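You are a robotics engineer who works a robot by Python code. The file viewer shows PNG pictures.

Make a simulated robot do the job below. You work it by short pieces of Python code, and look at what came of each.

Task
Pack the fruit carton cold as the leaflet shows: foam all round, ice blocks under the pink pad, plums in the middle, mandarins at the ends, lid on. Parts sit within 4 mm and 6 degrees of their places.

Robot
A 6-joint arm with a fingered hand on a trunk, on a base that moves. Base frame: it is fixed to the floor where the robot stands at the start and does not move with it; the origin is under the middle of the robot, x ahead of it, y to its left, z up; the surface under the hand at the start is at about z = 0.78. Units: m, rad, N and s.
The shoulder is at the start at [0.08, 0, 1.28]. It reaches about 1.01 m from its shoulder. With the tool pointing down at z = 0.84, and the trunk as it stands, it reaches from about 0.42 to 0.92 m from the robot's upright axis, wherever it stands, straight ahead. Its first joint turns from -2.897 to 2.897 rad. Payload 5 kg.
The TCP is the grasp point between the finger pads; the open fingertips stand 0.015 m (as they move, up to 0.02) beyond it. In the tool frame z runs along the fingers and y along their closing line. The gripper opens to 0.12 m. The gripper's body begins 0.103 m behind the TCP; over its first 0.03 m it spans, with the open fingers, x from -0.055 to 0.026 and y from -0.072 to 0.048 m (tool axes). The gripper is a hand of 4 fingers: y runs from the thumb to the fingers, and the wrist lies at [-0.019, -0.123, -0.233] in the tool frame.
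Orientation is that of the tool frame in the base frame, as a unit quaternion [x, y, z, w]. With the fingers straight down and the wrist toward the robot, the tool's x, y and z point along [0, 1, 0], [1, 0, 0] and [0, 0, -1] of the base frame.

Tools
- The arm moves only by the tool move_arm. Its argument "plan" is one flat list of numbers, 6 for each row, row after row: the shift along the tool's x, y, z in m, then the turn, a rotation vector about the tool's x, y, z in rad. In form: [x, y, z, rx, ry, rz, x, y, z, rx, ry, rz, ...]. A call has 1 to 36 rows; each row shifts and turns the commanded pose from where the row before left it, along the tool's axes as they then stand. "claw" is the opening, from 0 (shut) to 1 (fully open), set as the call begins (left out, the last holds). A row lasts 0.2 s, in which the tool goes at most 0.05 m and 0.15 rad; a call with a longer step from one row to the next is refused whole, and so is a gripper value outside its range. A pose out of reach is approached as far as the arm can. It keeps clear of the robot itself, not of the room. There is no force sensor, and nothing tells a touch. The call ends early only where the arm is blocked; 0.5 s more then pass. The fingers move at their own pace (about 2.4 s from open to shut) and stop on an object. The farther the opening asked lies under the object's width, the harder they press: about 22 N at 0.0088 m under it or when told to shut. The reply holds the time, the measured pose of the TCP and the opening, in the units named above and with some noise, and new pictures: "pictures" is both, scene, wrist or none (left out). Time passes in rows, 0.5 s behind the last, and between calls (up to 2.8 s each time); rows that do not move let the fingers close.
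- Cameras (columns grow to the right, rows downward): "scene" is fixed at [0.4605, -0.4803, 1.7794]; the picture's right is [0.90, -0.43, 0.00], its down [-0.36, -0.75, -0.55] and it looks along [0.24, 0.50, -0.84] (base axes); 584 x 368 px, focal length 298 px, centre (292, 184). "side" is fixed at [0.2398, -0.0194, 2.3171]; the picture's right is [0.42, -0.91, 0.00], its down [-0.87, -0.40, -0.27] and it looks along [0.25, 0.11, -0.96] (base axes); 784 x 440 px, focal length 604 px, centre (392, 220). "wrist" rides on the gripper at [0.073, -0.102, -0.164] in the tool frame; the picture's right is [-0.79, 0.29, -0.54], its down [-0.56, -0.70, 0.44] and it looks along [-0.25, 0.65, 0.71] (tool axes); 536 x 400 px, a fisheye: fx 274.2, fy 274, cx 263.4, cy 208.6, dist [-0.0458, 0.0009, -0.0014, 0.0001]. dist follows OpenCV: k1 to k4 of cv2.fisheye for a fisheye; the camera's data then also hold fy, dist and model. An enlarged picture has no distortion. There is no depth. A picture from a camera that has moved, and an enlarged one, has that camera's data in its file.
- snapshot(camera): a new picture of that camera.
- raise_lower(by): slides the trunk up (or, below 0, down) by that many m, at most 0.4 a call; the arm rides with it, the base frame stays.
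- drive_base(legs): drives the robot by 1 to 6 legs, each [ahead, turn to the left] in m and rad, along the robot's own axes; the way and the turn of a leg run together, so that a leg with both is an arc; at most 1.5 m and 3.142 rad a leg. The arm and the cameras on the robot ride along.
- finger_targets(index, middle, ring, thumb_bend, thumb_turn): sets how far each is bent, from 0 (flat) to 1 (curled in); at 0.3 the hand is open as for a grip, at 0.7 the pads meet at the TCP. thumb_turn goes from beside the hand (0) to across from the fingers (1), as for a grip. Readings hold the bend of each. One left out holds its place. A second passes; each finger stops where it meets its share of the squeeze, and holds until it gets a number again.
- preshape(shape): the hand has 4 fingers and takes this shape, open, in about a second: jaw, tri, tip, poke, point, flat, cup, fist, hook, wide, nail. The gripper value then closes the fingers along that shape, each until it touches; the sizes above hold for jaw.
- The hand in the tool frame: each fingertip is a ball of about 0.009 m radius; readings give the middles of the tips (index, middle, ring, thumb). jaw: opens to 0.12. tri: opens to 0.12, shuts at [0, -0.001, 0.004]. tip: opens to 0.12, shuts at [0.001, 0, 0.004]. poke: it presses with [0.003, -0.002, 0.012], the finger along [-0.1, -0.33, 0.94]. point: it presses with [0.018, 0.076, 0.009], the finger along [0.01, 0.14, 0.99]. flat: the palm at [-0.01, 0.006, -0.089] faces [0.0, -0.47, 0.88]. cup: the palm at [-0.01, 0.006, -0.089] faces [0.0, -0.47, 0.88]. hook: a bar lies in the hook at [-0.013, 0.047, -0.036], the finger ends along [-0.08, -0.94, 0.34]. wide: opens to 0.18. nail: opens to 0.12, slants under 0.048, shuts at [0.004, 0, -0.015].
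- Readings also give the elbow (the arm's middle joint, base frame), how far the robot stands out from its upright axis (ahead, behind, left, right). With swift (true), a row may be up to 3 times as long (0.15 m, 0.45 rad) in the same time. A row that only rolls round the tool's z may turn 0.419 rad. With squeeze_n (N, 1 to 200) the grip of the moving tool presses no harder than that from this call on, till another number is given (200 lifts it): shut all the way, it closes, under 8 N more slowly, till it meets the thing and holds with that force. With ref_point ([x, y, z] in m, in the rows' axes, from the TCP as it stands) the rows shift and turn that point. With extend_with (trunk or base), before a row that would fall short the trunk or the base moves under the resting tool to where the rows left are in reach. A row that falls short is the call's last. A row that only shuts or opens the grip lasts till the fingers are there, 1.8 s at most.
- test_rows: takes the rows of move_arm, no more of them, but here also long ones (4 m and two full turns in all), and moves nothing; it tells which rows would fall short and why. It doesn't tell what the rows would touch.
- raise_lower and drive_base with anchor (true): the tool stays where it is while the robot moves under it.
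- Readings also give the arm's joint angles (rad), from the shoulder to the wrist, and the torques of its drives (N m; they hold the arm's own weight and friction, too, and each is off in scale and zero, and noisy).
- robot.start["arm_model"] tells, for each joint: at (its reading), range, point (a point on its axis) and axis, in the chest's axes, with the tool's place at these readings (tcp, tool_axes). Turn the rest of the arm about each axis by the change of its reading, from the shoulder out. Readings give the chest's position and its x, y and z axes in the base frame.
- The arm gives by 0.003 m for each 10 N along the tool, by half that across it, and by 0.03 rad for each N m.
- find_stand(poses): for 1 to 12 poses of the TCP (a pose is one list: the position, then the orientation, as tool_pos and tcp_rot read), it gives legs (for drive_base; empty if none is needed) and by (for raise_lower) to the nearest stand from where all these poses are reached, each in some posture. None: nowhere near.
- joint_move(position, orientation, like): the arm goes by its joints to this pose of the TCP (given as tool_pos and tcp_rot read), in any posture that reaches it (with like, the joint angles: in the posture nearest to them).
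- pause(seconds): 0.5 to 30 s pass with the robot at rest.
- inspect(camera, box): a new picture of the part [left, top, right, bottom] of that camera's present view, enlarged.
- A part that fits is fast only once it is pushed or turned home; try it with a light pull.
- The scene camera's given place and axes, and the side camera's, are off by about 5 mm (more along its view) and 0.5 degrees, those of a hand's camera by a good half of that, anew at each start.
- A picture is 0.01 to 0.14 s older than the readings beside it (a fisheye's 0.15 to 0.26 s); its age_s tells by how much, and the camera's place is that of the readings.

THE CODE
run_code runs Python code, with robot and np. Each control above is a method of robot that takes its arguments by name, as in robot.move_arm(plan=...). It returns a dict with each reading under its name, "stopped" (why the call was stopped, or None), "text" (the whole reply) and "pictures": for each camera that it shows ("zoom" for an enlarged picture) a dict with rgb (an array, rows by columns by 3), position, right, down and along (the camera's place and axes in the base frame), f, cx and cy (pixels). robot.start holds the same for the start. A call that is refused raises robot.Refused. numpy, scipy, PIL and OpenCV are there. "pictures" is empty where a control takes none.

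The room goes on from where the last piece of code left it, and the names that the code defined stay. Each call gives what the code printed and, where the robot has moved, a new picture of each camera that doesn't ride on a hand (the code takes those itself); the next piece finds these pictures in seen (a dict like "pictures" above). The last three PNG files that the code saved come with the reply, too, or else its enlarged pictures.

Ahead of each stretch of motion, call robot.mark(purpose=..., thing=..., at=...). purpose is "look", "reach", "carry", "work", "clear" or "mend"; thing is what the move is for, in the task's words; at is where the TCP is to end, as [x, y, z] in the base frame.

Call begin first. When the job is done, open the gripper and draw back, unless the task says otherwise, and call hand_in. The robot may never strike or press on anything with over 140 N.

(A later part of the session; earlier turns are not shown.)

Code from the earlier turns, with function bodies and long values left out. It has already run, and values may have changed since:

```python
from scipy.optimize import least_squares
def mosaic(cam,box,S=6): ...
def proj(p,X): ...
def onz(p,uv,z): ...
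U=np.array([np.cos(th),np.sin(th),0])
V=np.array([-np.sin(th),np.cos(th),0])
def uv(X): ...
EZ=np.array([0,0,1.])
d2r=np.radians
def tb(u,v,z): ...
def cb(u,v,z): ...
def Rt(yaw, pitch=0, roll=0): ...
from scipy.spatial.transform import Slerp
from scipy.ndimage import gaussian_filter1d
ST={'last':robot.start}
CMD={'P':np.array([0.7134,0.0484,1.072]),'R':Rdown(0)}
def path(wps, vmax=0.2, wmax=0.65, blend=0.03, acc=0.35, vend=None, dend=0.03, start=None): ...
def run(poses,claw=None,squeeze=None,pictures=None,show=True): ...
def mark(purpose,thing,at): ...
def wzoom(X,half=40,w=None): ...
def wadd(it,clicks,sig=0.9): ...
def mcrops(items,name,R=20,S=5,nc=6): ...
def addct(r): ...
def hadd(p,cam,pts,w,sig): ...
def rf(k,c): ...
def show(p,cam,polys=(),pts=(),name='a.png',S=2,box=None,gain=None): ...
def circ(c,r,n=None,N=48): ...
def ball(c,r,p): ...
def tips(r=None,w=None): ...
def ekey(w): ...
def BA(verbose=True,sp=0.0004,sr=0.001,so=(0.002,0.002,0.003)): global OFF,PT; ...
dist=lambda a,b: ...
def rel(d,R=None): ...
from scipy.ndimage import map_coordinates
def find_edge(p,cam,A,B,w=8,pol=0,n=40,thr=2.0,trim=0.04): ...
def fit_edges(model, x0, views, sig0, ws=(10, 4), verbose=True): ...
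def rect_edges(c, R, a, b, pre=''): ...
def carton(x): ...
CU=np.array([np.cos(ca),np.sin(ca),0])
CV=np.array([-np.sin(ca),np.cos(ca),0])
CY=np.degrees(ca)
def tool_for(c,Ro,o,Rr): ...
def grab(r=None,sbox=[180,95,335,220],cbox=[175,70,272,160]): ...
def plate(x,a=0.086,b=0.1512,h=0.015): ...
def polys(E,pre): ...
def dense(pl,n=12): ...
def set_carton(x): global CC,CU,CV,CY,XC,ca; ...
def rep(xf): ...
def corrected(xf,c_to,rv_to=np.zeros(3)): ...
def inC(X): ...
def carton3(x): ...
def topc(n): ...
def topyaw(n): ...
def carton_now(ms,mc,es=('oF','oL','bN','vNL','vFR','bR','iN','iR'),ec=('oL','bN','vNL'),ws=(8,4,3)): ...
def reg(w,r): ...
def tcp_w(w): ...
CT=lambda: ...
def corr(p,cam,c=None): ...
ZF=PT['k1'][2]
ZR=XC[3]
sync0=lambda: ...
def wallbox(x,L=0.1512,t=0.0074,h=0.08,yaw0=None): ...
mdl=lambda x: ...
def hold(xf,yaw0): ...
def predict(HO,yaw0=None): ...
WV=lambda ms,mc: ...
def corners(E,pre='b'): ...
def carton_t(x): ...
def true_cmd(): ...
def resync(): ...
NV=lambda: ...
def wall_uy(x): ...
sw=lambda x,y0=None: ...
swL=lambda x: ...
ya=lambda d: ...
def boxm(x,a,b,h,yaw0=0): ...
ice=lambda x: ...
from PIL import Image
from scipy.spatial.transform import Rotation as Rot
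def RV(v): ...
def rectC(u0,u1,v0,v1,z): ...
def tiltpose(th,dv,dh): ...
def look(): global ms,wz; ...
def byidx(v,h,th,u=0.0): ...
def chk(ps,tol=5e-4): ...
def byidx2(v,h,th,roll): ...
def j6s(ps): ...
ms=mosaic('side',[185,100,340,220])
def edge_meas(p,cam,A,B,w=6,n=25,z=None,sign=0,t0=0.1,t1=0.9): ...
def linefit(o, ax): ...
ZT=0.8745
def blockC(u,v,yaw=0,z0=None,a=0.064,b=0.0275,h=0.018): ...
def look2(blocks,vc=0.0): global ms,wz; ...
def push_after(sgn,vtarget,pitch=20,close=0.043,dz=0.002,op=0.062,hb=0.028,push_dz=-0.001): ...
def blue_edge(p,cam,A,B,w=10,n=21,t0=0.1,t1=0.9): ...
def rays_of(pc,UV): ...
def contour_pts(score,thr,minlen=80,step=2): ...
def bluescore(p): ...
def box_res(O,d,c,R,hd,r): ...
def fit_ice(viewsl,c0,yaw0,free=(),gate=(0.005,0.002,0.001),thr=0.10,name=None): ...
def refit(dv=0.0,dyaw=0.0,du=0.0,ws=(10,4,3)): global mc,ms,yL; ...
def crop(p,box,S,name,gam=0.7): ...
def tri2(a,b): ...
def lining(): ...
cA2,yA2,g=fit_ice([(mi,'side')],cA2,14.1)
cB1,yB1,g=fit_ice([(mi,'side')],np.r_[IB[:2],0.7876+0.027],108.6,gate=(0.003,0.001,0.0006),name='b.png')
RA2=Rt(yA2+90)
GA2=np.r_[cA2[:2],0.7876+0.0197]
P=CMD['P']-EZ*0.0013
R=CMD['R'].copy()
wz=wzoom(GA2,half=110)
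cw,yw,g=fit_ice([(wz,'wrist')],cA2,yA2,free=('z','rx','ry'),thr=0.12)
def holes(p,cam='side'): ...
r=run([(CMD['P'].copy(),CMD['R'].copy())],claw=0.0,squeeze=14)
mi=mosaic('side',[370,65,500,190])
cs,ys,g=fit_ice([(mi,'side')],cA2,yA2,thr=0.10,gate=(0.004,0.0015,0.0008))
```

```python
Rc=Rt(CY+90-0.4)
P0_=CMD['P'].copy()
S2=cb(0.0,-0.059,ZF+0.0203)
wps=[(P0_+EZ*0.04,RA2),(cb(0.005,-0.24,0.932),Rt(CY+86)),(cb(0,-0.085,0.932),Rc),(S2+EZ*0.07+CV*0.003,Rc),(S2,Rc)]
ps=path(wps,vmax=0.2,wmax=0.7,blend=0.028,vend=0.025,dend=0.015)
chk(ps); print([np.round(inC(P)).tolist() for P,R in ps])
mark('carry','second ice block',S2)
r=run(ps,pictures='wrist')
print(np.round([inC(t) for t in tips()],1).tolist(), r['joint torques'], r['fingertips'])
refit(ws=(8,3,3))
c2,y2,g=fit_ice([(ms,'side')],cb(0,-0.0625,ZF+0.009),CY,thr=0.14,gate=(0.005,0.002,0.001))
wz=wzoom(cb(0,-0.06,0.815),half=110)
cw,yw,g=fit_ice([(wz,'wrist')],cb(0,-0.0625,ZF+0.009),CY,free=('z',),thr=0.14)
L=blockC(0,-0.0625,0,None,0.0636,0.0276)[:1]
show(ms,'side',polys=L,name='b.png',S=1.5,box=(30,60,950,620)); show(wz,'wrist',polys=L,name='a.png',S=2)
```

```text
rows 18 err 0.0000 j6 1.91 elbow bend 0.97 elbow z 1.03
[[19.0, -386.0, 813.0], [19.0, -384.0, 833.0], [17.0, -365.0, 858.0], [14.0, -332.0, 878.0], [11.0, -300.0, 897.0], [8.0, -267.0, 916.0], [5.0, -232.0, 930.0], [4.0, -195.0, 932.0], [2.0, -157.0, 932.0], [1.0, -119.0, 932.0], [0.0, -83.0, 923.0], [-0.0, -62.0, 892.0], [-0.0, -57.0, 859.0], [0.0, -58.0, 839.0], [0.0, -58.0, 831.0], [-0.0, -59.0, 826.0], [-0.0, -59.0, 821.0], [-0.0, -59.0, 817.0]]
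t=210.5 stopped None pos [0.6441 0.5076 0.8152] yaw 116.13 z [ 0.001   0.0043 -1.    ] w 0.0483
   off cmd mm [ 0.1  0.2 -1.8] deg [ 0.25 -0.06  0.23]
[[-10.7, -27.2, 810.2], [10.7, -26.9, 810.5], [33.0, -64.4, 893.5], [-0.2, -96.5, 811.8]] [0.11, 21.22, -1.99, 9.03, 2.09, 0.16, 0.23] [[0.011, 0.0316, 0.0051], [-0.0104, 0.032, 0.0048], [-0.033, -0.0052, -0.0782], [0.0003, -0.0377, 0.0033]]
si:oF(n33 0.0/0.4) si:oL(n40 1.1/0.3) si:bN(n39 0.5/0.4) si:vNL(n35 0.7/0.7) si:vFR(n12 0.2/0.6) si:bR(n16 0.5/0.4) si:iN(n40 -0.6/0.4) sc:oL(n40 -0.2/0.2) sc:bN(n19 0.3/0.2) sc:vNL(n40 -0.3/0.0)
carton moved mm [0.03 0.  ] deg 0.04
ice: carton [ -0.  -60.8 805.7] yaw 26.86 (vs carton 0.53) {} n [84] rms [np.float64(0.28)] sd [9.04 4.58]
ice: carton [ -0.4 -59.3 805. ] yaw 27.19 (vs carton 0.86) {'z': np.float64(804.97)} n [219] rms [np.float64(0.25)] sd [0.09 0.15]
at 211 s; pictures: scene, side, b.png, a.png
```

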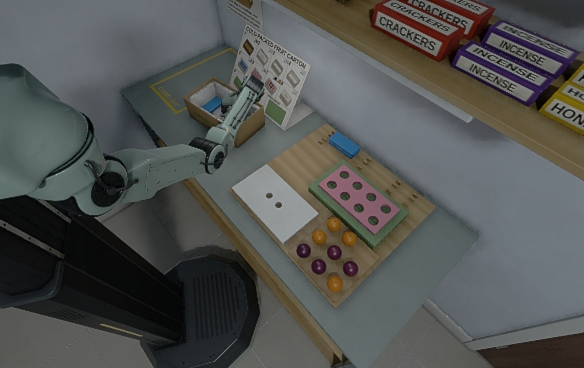

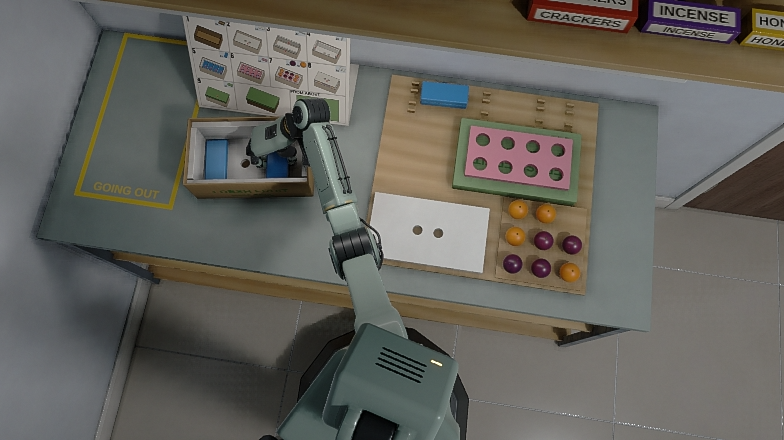

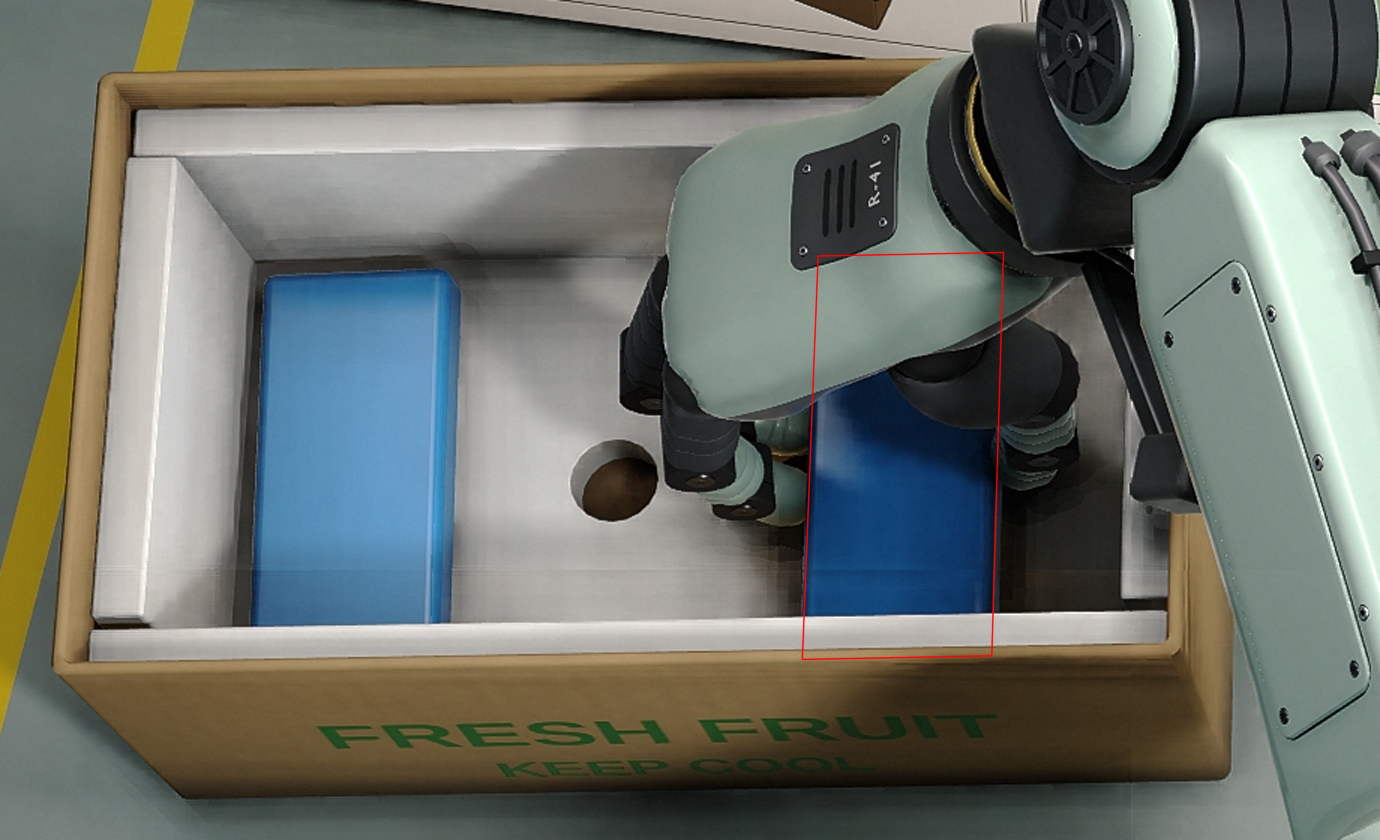

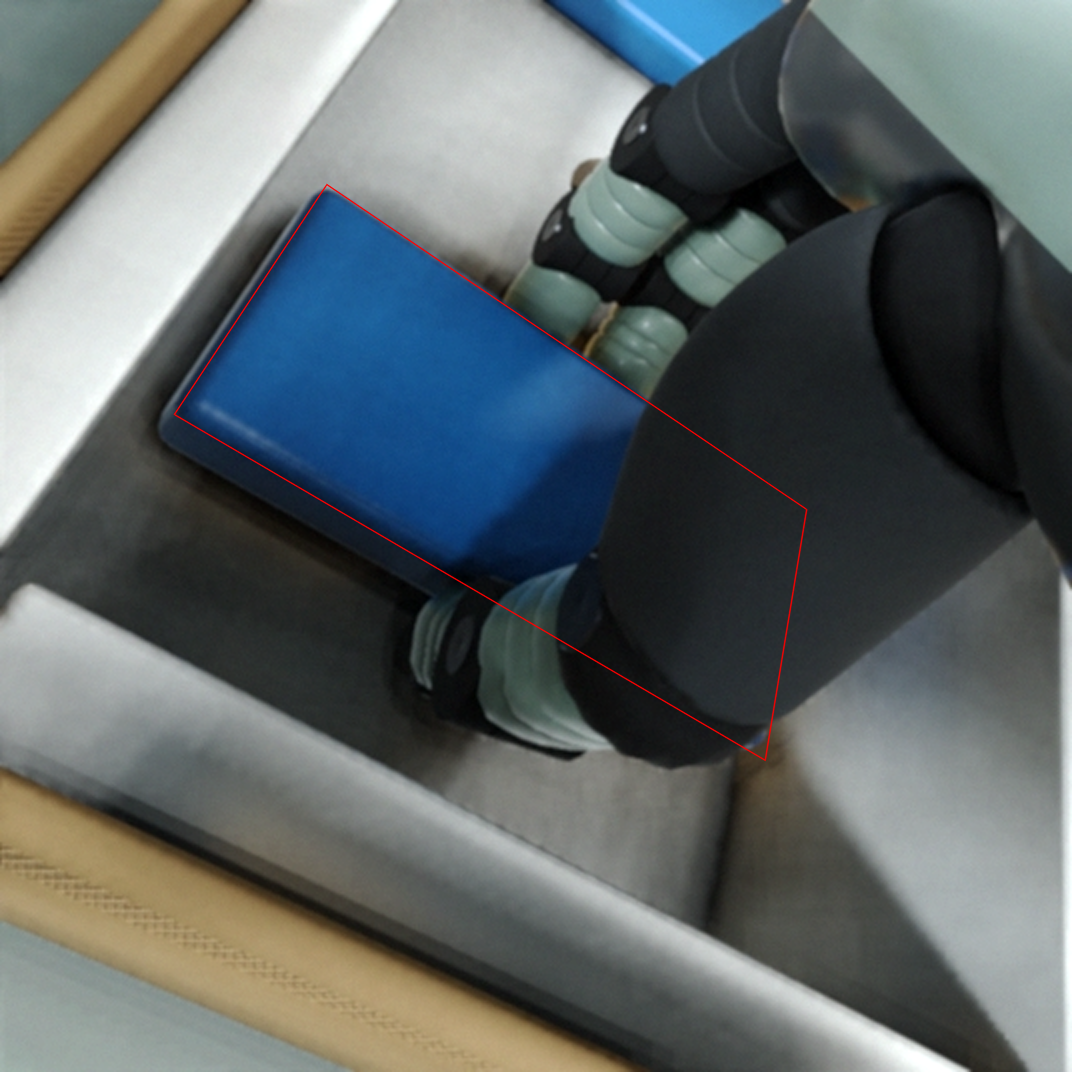

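```python
def push_right(vtarget,op=0.068,close=0.040,pitch=25,hc=0.0175,short=0.003):
    P0=CMD['P'].copy(); R0=CMD['R'].copy()
    tp=np.array([0,op/2+0.009,0.005]); C=P0+R0@tp; C1=C.copy(); C1[2]=ZF+hc
    ps=[(P0,R0),(P0,R0)]
    for s in (0.1,0.32,0.56,0.78,0.93,1.0):
        R=RV(-CU*d2r(pitch*s))@R0; ps.append((C+(C1-C)*min(1,2*s)-R@tp,R))
    P,R=ps[-1]
    if close is None:
        d=vtarget+0.0276+0.0086+short-inC(C1)[1]/1000
        ps+=[(P+CV*d*s,R) for s in (0.15,0.45,0.75,0.93,1.0)]
        chk(ps); return run(ps,claw=op/0.12)
    chk(ps); r=run(ps,claw=op/0.12)
    print(np.round([inC(t) for t in tips()],1).tolist())
    tp2=np.array([0,close/2+0.009,0.0047]); C2=P+R@tp2
    d=vtarget+0.0276+0.0086+short-inC(C2)[1]/1000; dz=C1[2]-C2[2]
    ps=[(P+CV*d*s+EZ*dz*t,R) for s,t in ((0.04,0.45),(0.15,0.9),(0.35,1),(0.58,1),(0.8,1),(0.94,1),(1.0,1))]
    chk(ps); return run(ps,claw=close/0.12)
mark('work','second ice block',cb(0,-0.087,0.83))
r=push_right(-0.099)
print(np.round([inC(t) for t in tips()],1).tolist(), r['fingertips'])
def meas_block(v,u=0.0):
    global wz
    refit(ws=(8,3,3))
    a=fit_ice([(ms,'side')],cb(u,v,ZF+0.009),CY,thr=0.14,gate=(0.005,0.002,0.001))
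    wz=wzoom(cb(0,v,0.815),half=110)
    b=fit_ice([(wz,'wrist')],cb(u,v,ZF+0.009),CY,free=('z',),thr=0.14)
    L=sum([blockC(0,x,0,None,0.0636,0.0276)[:1] for x in (0.099,0.033,-0.033,-0.099)],[])
    show(ms,'side',polys=L,name='b.png',S=1.5,box=(30,60,950,620)); show(wz,'wrist',polys=L,name='a.png',S=2)
    print('reading - cmd',np.round(inC(np.array(ST['last']['tool_pos']))-inC(CMD['P']),1))
    return a,b
_=meas_block(-0.096)
```

```text
rows 8 err 0.0000 j6 1.60 elbow bend 0.80 elbow z 1.04
t=213.6 stopped None pos [0.6401 0.5114 0.8362] yaw 115.82 z [ 0.1865 -0.3856 -0.9036] w 0.0686
   off cmd mm [-1.1 -1.5 -0.7] deg [-0.41  0.01 -0.11]
[[-13.3, -17.5, 813.0], [10.0, -17.1, 813.2], [30.9, -32.7, 898.8], [-1.8, -95.9, 851.6]]
rows 7 err 0.0000 j6 1.64 elbow bend 0.79 elbow z 1.08
t=215.3 stopped None pos [0.6536 0.484  0.8301] yaw 115.81 z [ 0.1858 -0.3821 -0.9052] w 0.0401
   off cmd mm [-1.5 -0.9 -0.6] deg [-0.19  0.06 -0.1 ]
[[-13.9, -60.7, 812.9], [9.5, -60.6, 813.6], [30.7, -63.5, 892.8], [-1.5, -112.4, 839.8]] [[0.0123, 0.0285, 0.0056], [-0.0111, 0.0285, 0.0049], [-0.0324, -0.0076, -0.0657], [-0.0005, -0.0296, 0.0032]]
si:oF(n28 0.5/0.4) si:oL(n40 0.6/0.1) si:bN(n34 0.7/0.2) si:vNL(n39 0.8/0.7) si:vFR(n40 0.0/0.1) si:bR(n27 1.3/0.4) si:iN(n35 -0.5/0.2) sc:oL(n40 0.8/0.1) sc:bN(n23 0.3/0.3) sc:vNL(n40 -0.6/0.0)
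carton moved mm [0.04 0.17] deg -0.13
ice: carton [  0.  -96.2 805.7] yaw 30.54 (vs carton 4.34) {} n [45] rms [np.float64(0.23)] sd [8.61 5.08]
ice: carton [ -0.1 -97.7 805.8] yaw 30.1 (vs carton 3.90) {'z': np.float64(805.85)} n [219] rms [np.float64(0.13)] sd [0.04 0.04]
reading - cmd [-1.7 -0.1 -0.6]
at 215 s; pictures: scene, side, b.png, a.png
```

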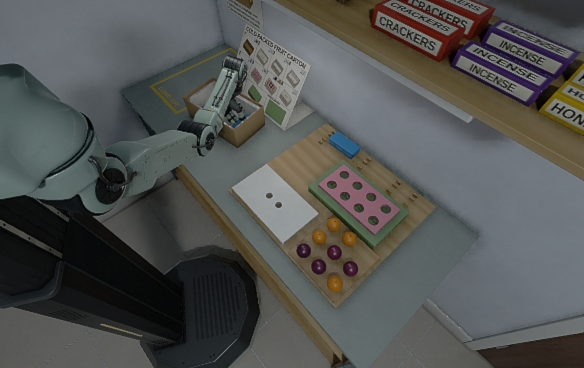

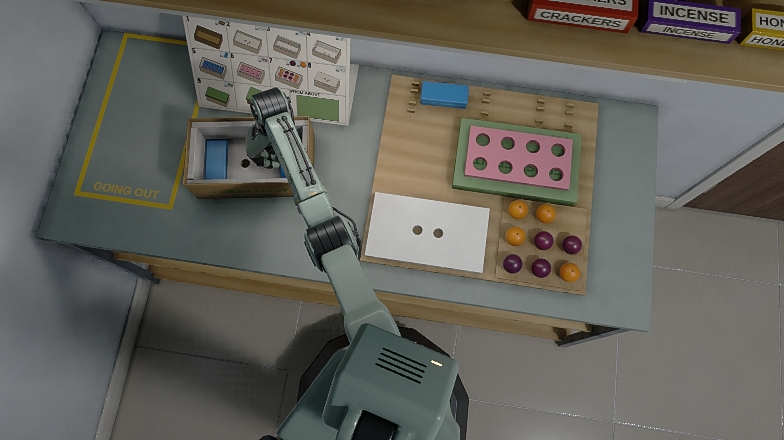

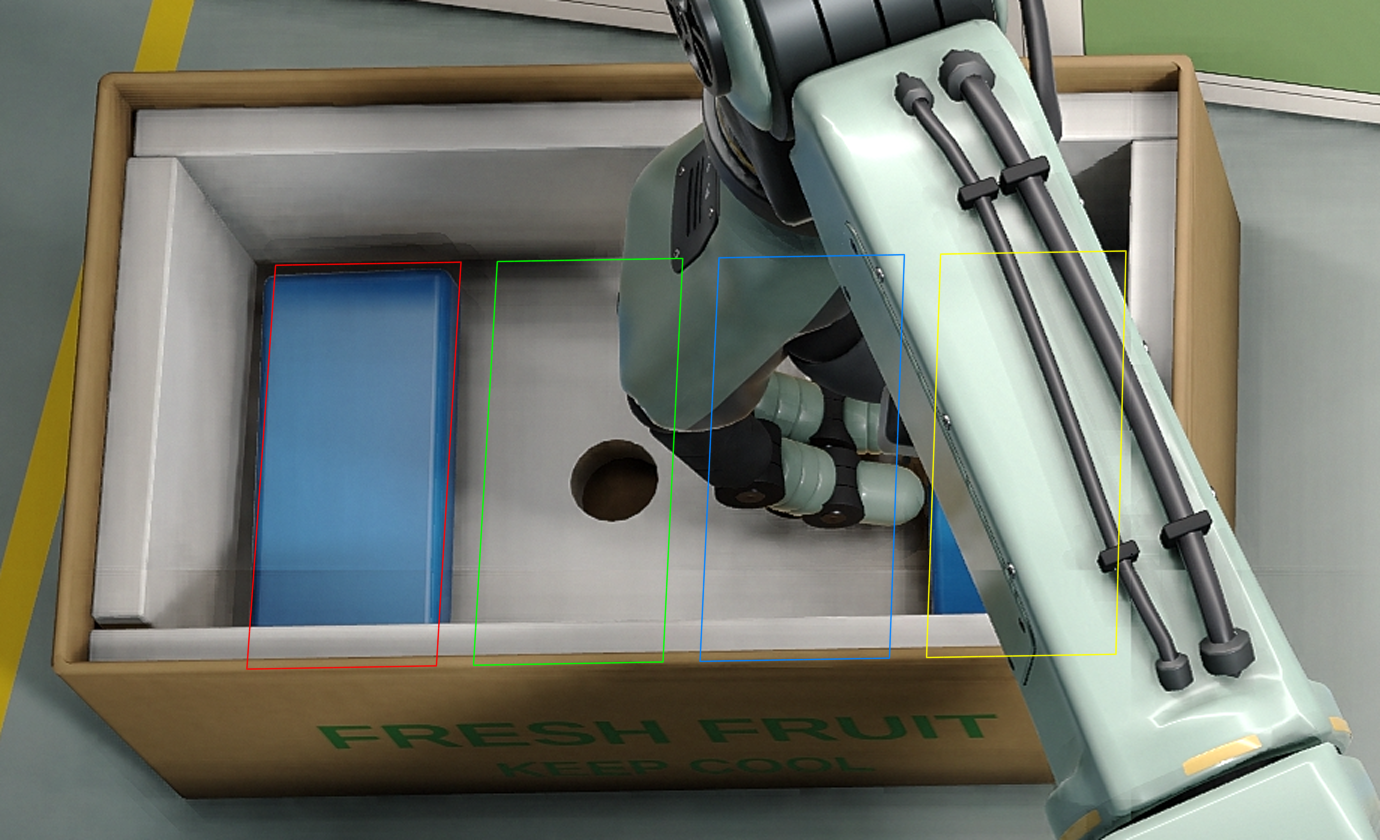

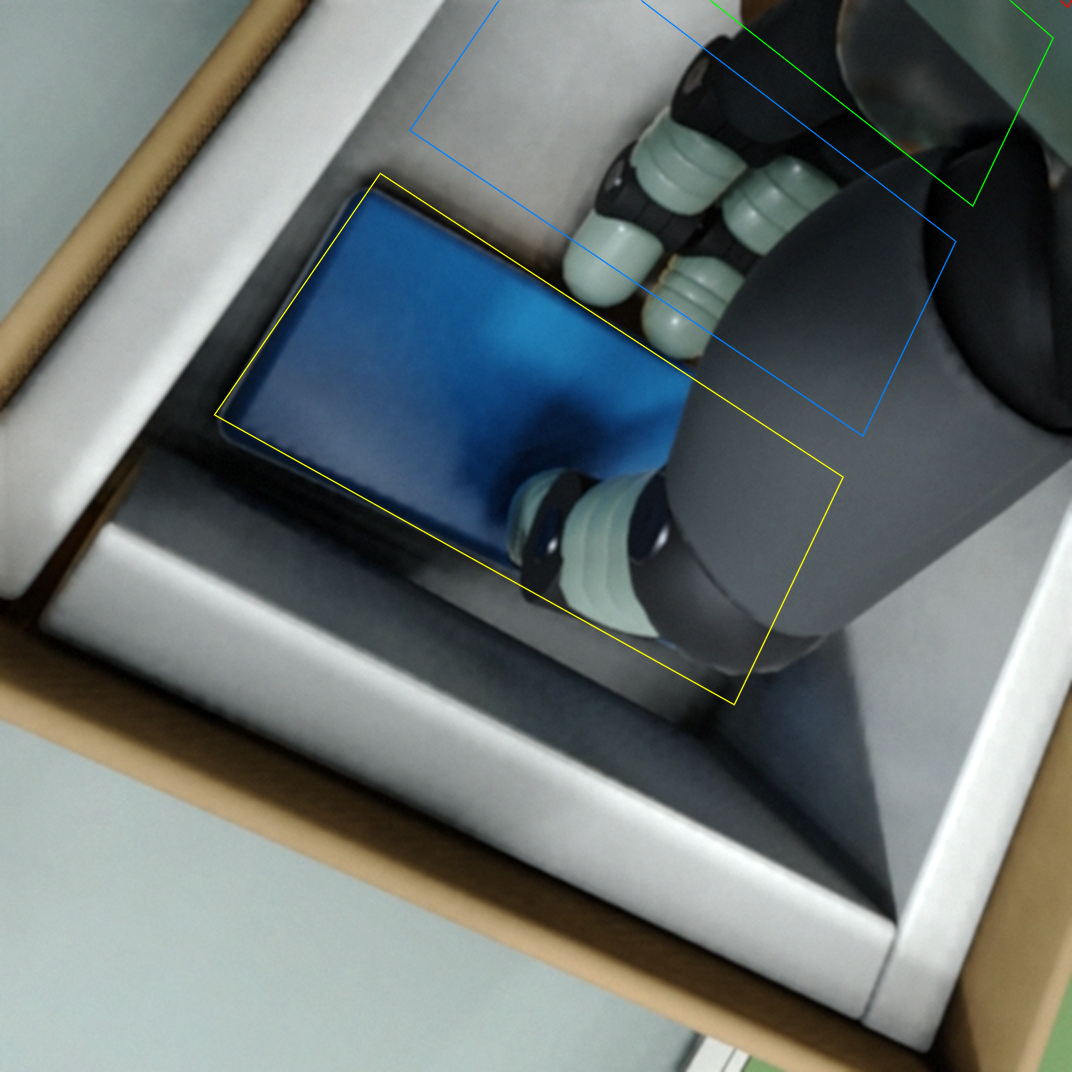

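```python
P0_=CMD['P'].copy(); R0_=CMD['R'].copy()
ti=np.array([0.0115,0.0285,0.0053]); I0=P0_+R0_@ti; print(inC(I0))
ax=CV.copy()
Rf=RV(CV*d2r(-22))@R0_
if inC(P0_+Rf@np.array([0,0,-0.2]))[0]>0: Rf=RV(CV*d2r(22))@R0_
sl=Slerp([0,1],Rot.from_matrix([R0_,Rf]))
I1=I0+CU*0.047+CV*0.0033+EZ*0.0005
ps=[]
for s,b in ((0.08,0.002),(0.35,0.004),(0.68,0.004),(0.93,0.003),(1,0.001),(1,-0.002),(1,-0.0036)):
    R=sl(s).as_matrix(); ps.append((I0+(I1-I0)*s+CV*b-R@ti,R))
chk(ps)
P,R=ps[-1]
print({n:np.round(inC(P+R@np.array(t))).tolist() for n,t in dict(idx=ti,mid=(-0.011,0.0285,0.005),midPIP=(-0.022,0.06,-0.037),ringPIP=(-0.047,0.03,-0.04),body=(-0.06,0.03,-0.09),near=(0.029,0.03,-0.09),thumb=(0,-0.03,0.003),cam=(0.073,-0.102,-0.164)).items()})
r=run(ps)
print(np.round([inC(t) for t in tips()],1).tolist())
_=meas_block(-0.0995)
```

```text
[-11.243  -60.6188 813.8382]
rows 7 err 0.0000 j6 1.63 elbow bend 0.92 elbow z 1.02
{'idx': [36.0, -61.0, 814.0], 'mid': [56.0, -61.0, 823.0], 'midPIP': [58.0, -15.0, 850.0], 'ringPIP': [75.0, -41.0, 874.0], 'body': [70.0, -20.0, 921.0], 'near': [-13.0, -19.0, 887.0], 'thumb': [36.0, -113.0, 843.0], 'cam': [-100.0, -107.0, 984.0]}
t=217.1 stopped None pos [0.69   0.5014 0.8353] yaw 106.13 z [ 0.4967 -0.2253 -0.8382] w 0.0405
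   off cmd mm [-1.  -0.8  1.1] deg [ 0.1  -0.25  0.26]
[[33.9, -61.4, 814.8], [55.3, -61.1, 824.3], [44.6, -65.2, 905.8], [35.5, -113.0, 844.3]]
si:oF(n36 0.6/0.5) si:oL(n40 0.7/0.2) si:bN(n31 0.7/0.2) si:vNL(n38 0.8/0.6) si:vFR(n38 0.0/0.1) si:bR(n40 1.2/0.2) si:iN(n32 -0.5/0.4) sc:oL(n35 0.8/0.1) sc:bN(n25 0.3/0.3) sc:vNL(n40 -0.5/0.0)
carton moved mm [ 3.75 -0.81] deg 0.55
ice: carton [  1.5 -95.7 805.7] yaw 30.28 (vs carton 3.53) {} n [116] rms [np.float64(0.27)] sd [0.11 0.08]
ice: carton [  0.7 -98.6 807.2] yaw 30.23 (vs carton 3.49) {'z': np.float64(807.16)} n [248] rms [np.float64(0.2)] sd [0.16 0.09]
reading - cmd [-1.2 -0.3  1.1]
at 217 s; pictures: scene, side, b.png, a.png
```

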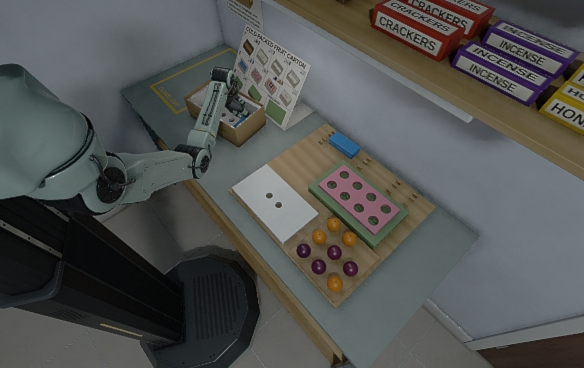

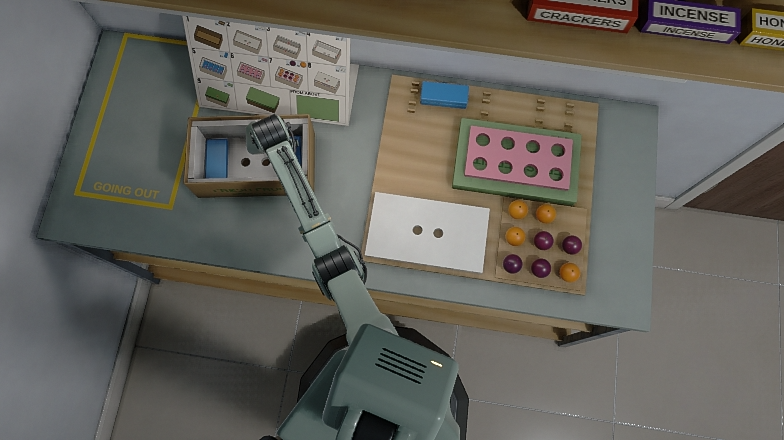

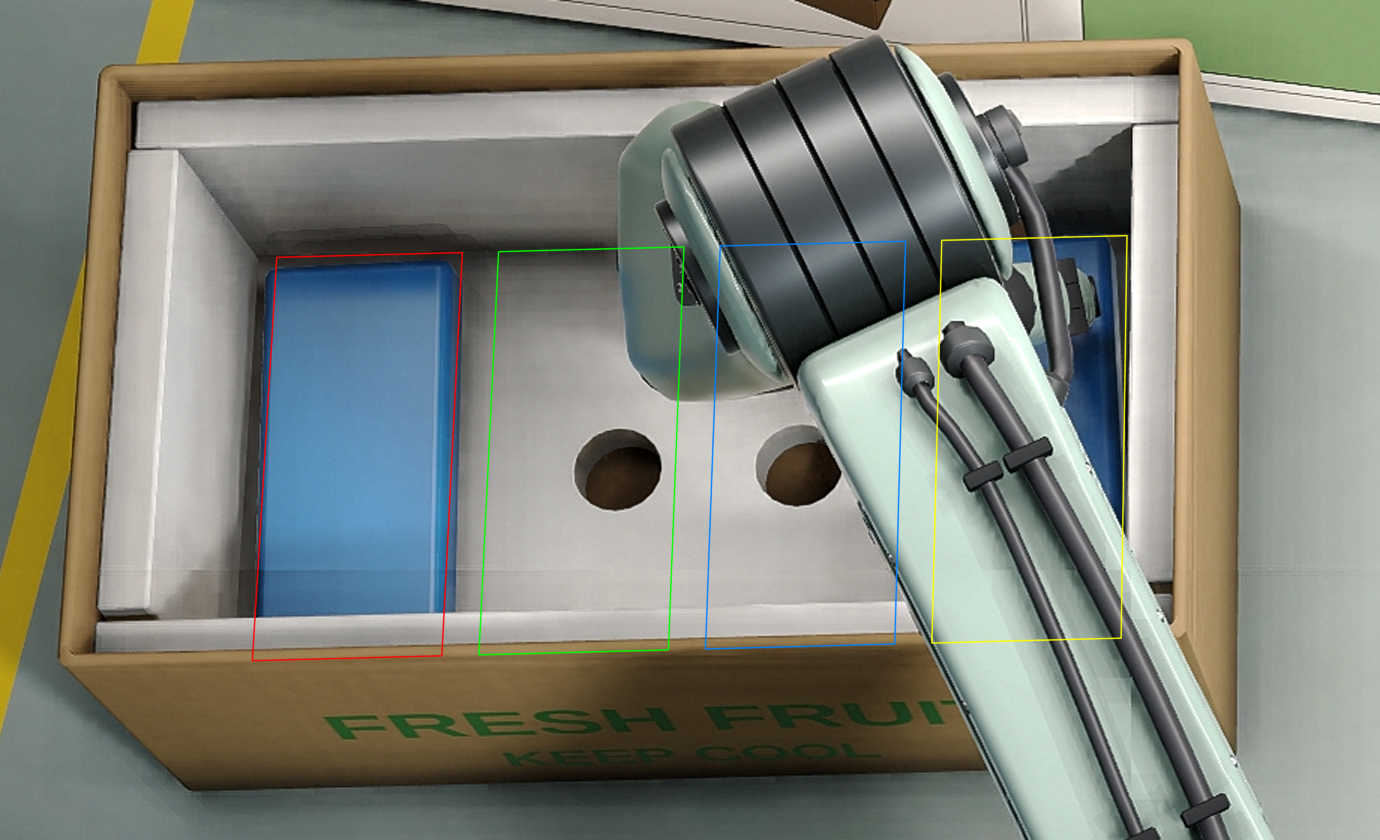

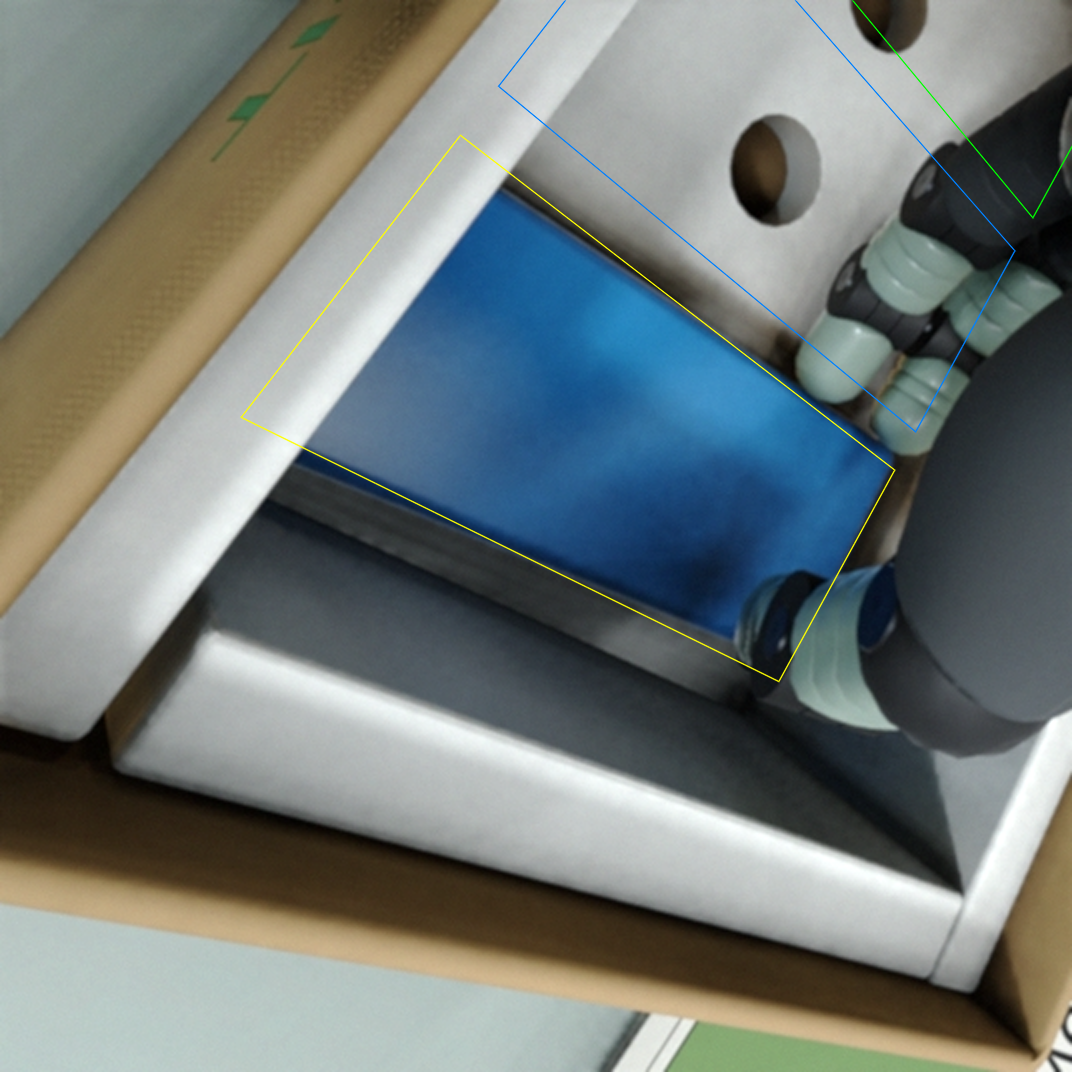

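```python
mi=mosaic('side',[370,55,500,190]); pc=corr(mi,'side')
crop(mi,(0,0,784,330),2,'a.png',0.8)
g=mi['rgb'].astype(float).mean(2)
for x in (100,300,450,600,750):
    col=g[:200,x-3:x+4].mean(1); y=np.argmin(col[:170])
    print(x,y,np.round(uv(onz(pc,(x,y),0.779)),4), np.round(col[y-8:y+9]).astype(int))
print(uv(cB1))
m2=mosaic('scene',[300,100,397,160]); crop(m2,(0,0,m2['rgb'].shape[1],m2['rgb'].shape[0]),2,'b.png',0.7)
```

```text
100 79 [1.0962 0.0697 0.779 ] [89 84 82 81 80 81 72 60 41 42 42 60 79 86 88 88 91]
300 108 [ 1.0962 -0.0261  0.779 ] [83 84 83 83 79 62 60 56 43 58 72 85 86 88 93 92 91]
450 128 [ 1.0971 -0.0975  0.779 ] [85 84 84 84 85 75 59 44 43 44 63 81 87 89 89 91 93]
600 149 [ 1.0974 -0.1687  0.779 ] [85 84 85 85 82 72 55 55 40 54 80 92 95 94 96 97 98]
750 167 [ 1.0994 -0.2395  0.779 ] [85 85 85 84 83 83 84 84 44 45 47 56 62 81 91 85 89]
[ 1.0251 -0.1036  0.8146]
at 217 s; pictures: a.png, b.png
```

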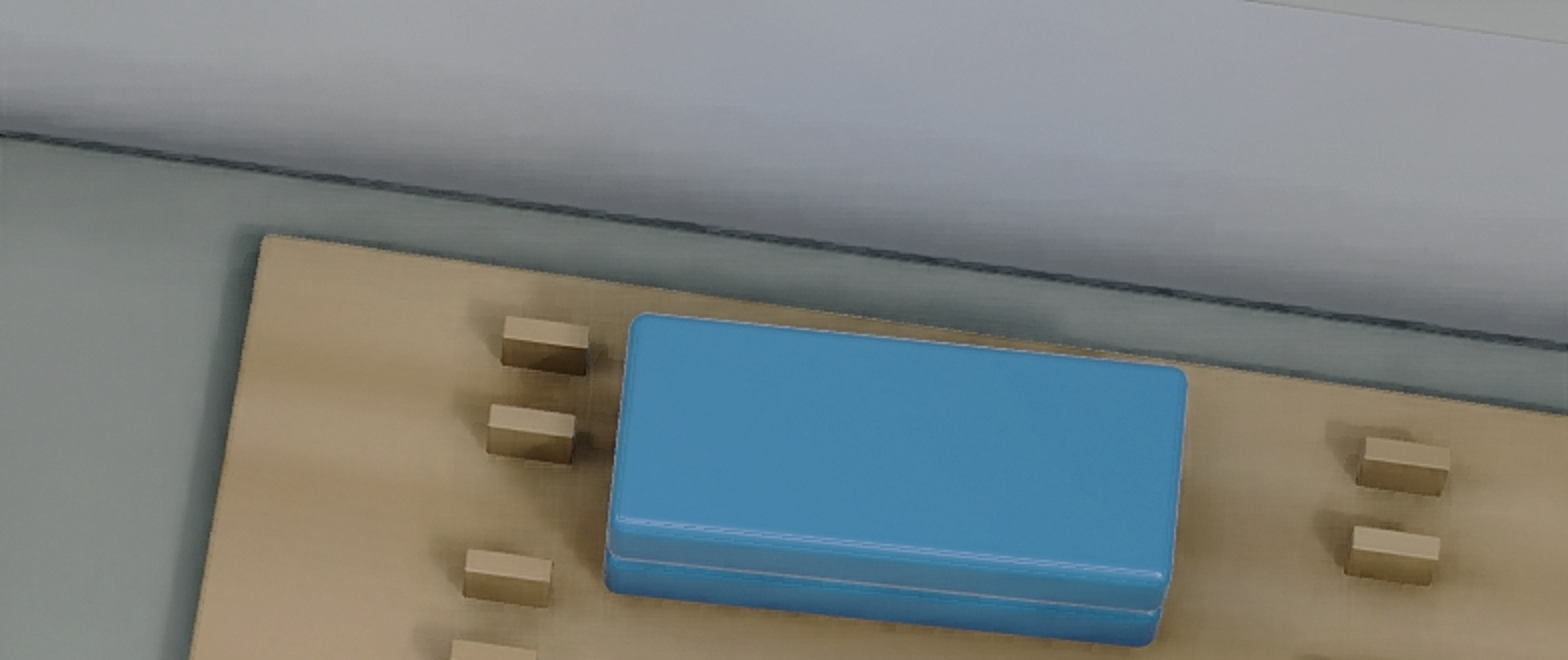

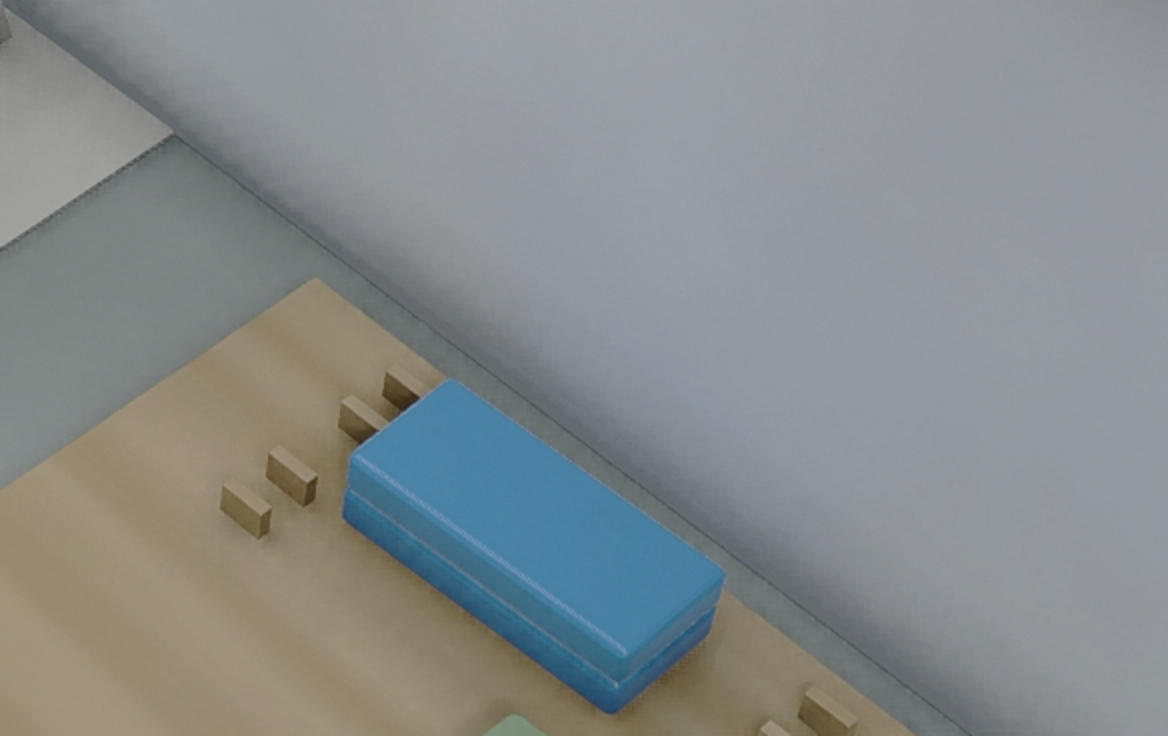

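```python
def hand_spheres(op,shape='tri',yoff=0.0):
    yt=op/2+0.009; yf=yt+yoff; yh=yt-yoff; xi=0.011 if shape!='tip' else 0.001
    k=np.clip((0.069-yf)/0.036,0,1.4)
    S={'itip':(xi,yf,0.005,9),'inail':(xi,yf+0.007-0.005*k,0.011+0.005*min(k,1),4.5),'iDIP':(xi+0.001,yf+0.009*k-0.001,-0.011,10),'iPIP':(xi+0.002,0.052+0.3*(yf-0.033),-0.04,11),'iMCP':(0.015,0.033,-0.085,13),
       'rPIP':(-0.037,0.028,-0.04,12),'rDIP':(-0.034,0.003,-0.045,10),'rtip':(-0.033,-0.008,-0.067,9),'rMCP':(-0.036,0.03,-0.085,13),
       'ttip':(0,-yh,0.0035,9),'tnail':(0,-yh-0.007+0.004*k,0.009+0.005*min(k,1),4.5),'tIP':(0,-yh-0.009*k+0.004*(1-min(k,1)),-0.02,11),'tMCP':(0.002,-0.049-0.2*(yh-0.036),-0.055,14),'thenar':(0.005,-0.044,-0.085,19),
       'cam':(0.079,-0.111,-0.175,21),'wrist':(-0.019,-0.123,-0.233,52),'w2':(-0.017,-0.065,-0.16,42)}
    if shape=='tip': S.update(mPIP=(-0.012,0.032,-0.036,12),mDIP=(-0.012,0.004,-0.036,10))
    else: S.update(mtip=(-0.011,yf,0.005,9),mnail=(-0.011,yf+0.003-0.003*k,0.016,4.5),mDIP=(-0.010,yf+0.005+0.008*k,-0.008,10),mPIP=(-0.008,0.065+0.33*(yf-0.033),-0.035,11))
    S['mMCP']=(-0.008,0.035,-0.09,13)
    for i,(x,y,z) in enumerate([(-0.043,0.025,-0.105),(0.012,0.025,-0.105),(-0.043,-0.02,-0.125),(0.010,-0.03,-0.125),(-0.015,0.0,-0.115)]): S['body%d'%i]=(x,y,z,17)
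    return S
def sdbox(X,c,R,h):
    q=np.abs((X-c)@R)-h; return np.linalg.norm(np.maximum(q,0),axis=-1)+np.minimum(q.max(-1),0)
EXTRA={}
def obstacles():
    RC=np.c_[CU,CV,EZ]; RT=np.c_[U,V,EZ]; O={}
    def cbx(n,u0,u1,v0,v1,z0,z1): O[n]=(cb((u0+u1)/2,(v0+v1)/2,(z0+z1)/2),RC,np.array([u1-u0,v1-v0,z1-z0])/2)
    def tbx(n,u0,u1,v0,v1,z0,z1): O[n]=(tb((u0+u1)/2,(v0+v1)/2,(z0+z1)/2),RT,np.array([u1-u0,v1-v0,z1-z0])/2)
    cbx('cF',.0877,.0904,-.1552,.1552,.779,ZR); cbx('cN',-.0904,-.0877,-.1552,.1552,.779,ZR); cbx('cL',-.0904,.0904,.1527,.1552,.779,ZR); cbx('cR',-.0904,.0904,-.1552,-.1527,.779,ZR)
    cbx('fF',.072,.0877,-.152,.152,.779,ZT); cbx('fN',-.0877,-.0715,-.152,.152,.779,ZT); cbx('fL',-.072,.072,.1375,.1527,.779,ZT); cbx('fR',-.072,.072,-.1527,-.137,.779,ZT)
    cbx('floor',-.088,.088,-.153,.153,.779,ZF)
    tbx('room',1.098,1.3,-1,1.5,0,2); tbx('leaf',0.90,1.1,0.146,0.57,.779,0.86); tbx('leaf2',0.93,1.1,0.146,0.57,.86,0.96); tbx('leaf3',0.96,1.1,0.146,0.57,.96,1.06); tbx('shelf',0.80,1.1,-1,1.0,1.38,1.45); tbx('table',.465,1.1,-0.75,0.9,.7,.779)
    O.update(EXTRA); return O
def clear(ps,op,shape='tri',yoff=0.0,skip=(),top=4,extra=None,sub=3,start=True):
    ops=op if np.ndim(op) else [op]*len(ps); O=obstacles(); best={}
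    seq=[(CMD['P'],CMD['R'])]+list(ps) if start else [ps[0]]+list(ps)
    for i in range(len(ps)):
        S=hand_spheres(ops[i],shape,yoff); 
        if extra: S.update(extra)
        nm=list(S); A=np.array([S[n] for n in nm],float)
        for t in np.arange(1,sub+1)/sub:
            X=(seq[i][0]+A[:,:3]@seq[i][1].T)*(1-t)+(seq[i+1][0]+A[:,:3]@seq[i+1][1].T)*t
            for on,(c,R,h) in O.items():
                d=sdbox(X,c,R,h)*1000-A[:,3]
                for j in np.where(d<25)[0]:
                    key=(nm[j],on)
                    if key in skip or on in skip or nm[j] in skip: continue
                    if key not in best or d[j]<best[key][0]: best[key]=(d[j],i)
    L=sorted(best.items(),key=lambda kv:kv[1][0])[:top]
    print('clearance mm:',[(a,b,round(d,1),i) for (a,b),(d,i) in L])
    return L[0][1][0] if L else 99
print('now:'); clear([(CMD['P'],CMD['R'])],0.04)
P0_=CMD['P'].copy(); R0_=CMD['R'].copy()
push=[(P0_-CV*0.0018-CU*0.0006,R0_),(P0_-CV*0.0032-CU*0.001,R0_)]
Pe=push[-1][0]
wps=[(Pe+CV*0.010-CU*0.010+EZ*0.012,R0_),(cb(0.015,-0.06,0.885),Rt(CY+84,14,-16)),(cb(0.01,-0.09,0.935),Rt(CY+74,3,-10))]
ex=path(wps,vmax=0.16,wmax=0.7,blend=0.012,start=(Pe,R0_))
ps1=push+ex; chk(ps1); clear(ps1,0.04,top=6)
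RB=Rt(yB1-90); nB=RB[:,1]
GB=np.r_[cB1[:2],0.826]-nB*0.018
wps=[(tb(0.80,0.06,0.935),Rt(66,0,-3)),(GB+EZ*0.055-nB*0.012,RB),(GB+EZ*0.02,RB),(GB,RB)]
ps2=path(wps,vmax=0.24,wmax=0.72,blend=0.03,vend=0.035,dend=0.02,start=ps1[-1]); chk(ps1+ps2)
clear(ps2,0.10,start=False,top=6); print(uv(GB))
```

```text
now:
clearance mm: [('rPIP', 'fF', np.float64(-1.0), 0), ('inail', 'floor', np.float64(3.6), 0), ('itip', 'floor', np.float64(8.9), 0), ('mtip', 'fF', np.float64(10.8), 0)]
rows 9 err 0.0000 j6 1.66 elbow bend 1.21 elbow z 1.02
clearance mm: [('rPIP', 'fF', np.float64(-0.8), 0), ('inail', 'floor', np.float64(3.6), 0), ('itip', 'floor', np.float64(8.9), 0), ('tnail', 'fR', np.float64(10.7), 1), ('mtip', 'fF', np.float64(11.0), 0), ('mnail', 'fF', np.float64(11.8), 0)]
rows 26 err 0.0000 j6 1.74 elbow bend 0.88 elbow z 0.98
clearance mm: [('mPIP', 'room', np.float64(6.0), 16), ('mDIP', 'room', np.float64(14.3), 16), ('iPIP', 'room', np.float64(20.8), 16), ('iDIP', 'room', np.float64(21.1), 16), ('inail', 'room', np.float64(22.4), 16), ('mtip', 'room', np.float64(22.5), 16)]
[ 1.0071 -0.1045  0.826 ]
at 217 s; pictures: none, as the robot has not moved
```

```python
push=[(P0_-CV*0.0018-CU*0.0014,R0_),(P0_-CV*0.0032-CU*0.0018,R0_)]
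mark('work','second ice block',push[-1][0])
r=run(push+ex)
mark('reach','third ice block',GB)
r=run(ps2,claw=0.10/0.12,squeeze=14,pictures='wrist')
T=tips(); print(np.round([uv(t) for t in T],4), r['joint torques'])
refit(ws=(8,3,3))
c2,y2,g=fit_ice([(ms,'side')],cb(0.001,-0.099,ZF+0.009),CY+2.5,thr=0.10,gate=(0.005,0.002,0.001),name='c.png')
c1,y1,g=fit_ice([(ms,'side')],cb(-0.001,0.101,ZF+0.009),CY+1.0,thr=0.14,gate=(0.004,0.002,0.001))
L=sum([blockC(0,x,0,None,0.0636,0.0276)[:1] for x in (0.099,0.033,-0.033,-0.099)],[])
show(ms,'side',polys=L,name='b.png',S=1.5,box=(30,60,950,620))
wz=wzoom(GB,half=120); show(wz,'wrist',polys=[ball(t,0.009,wz) for t in T[[0,1,3]]],name='a.png',S=2)
```

```text
t=219.4 stopped None pos [0.669  0.4847 0.9363] yaw 100.47 z [ 0.1757 -0.0175 -0.9843] w 0.0405
   off cmd mm [-2.  -0.8  1.3] deg [ 0.09  0.26 -0.29]
t=223.1 stopped None pos [0.9975 0.1762 0.8263] yaw 18.80 z [ 0.0028  0.0005 -1.    ] w 0.1008
   off cmd mm [ 0.5 -0.   0.3] deg [ 0.03 -0.16  0.04]
[[ 1.0664 -0.0901  0.8213]
 [ 1.0666 -0.1134  0.822 ]
 [ 1.0004 -0.1371  0.892 ]
 [ 0.9466 -0.1081  0.8226]] [0.91, 22.57, -1.25, 9.76, 0.47, 0.98, 0.08]
si:oF(n37 0.2/0.6) si:oL(n40 1.2/0.3) si:bN(n40 0.5/0.3) si:vNL(n40 0.7/0.6) si:vFR(n38 -0.2/0.1) si:bR(n40 0.8/0.2) si:iN(n40 -0.6/0.3) sc:oL(n39 -0.2/0.1) sc:bN(n40 0.3/0.1) sc:vNL(n40 -0.4/0.0)
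carton moved mm [-0.14 -0.14] deg 0.06
ice: carton [  0.7 -98.5 805.7] yaw 29.24 (vs carton 2.44) {} n [251] rms [np.float64(0.37)] sd [0.04 0.04]
ice: carton [ -1.  101.7 805.7] yaw 28.45 (vs carton 1.65) {} n [291] rms [np.float64(0.26)] sd [0.05 0.05]
at 223 s; pictures: scene, side, c.png, b.png, a.png
```

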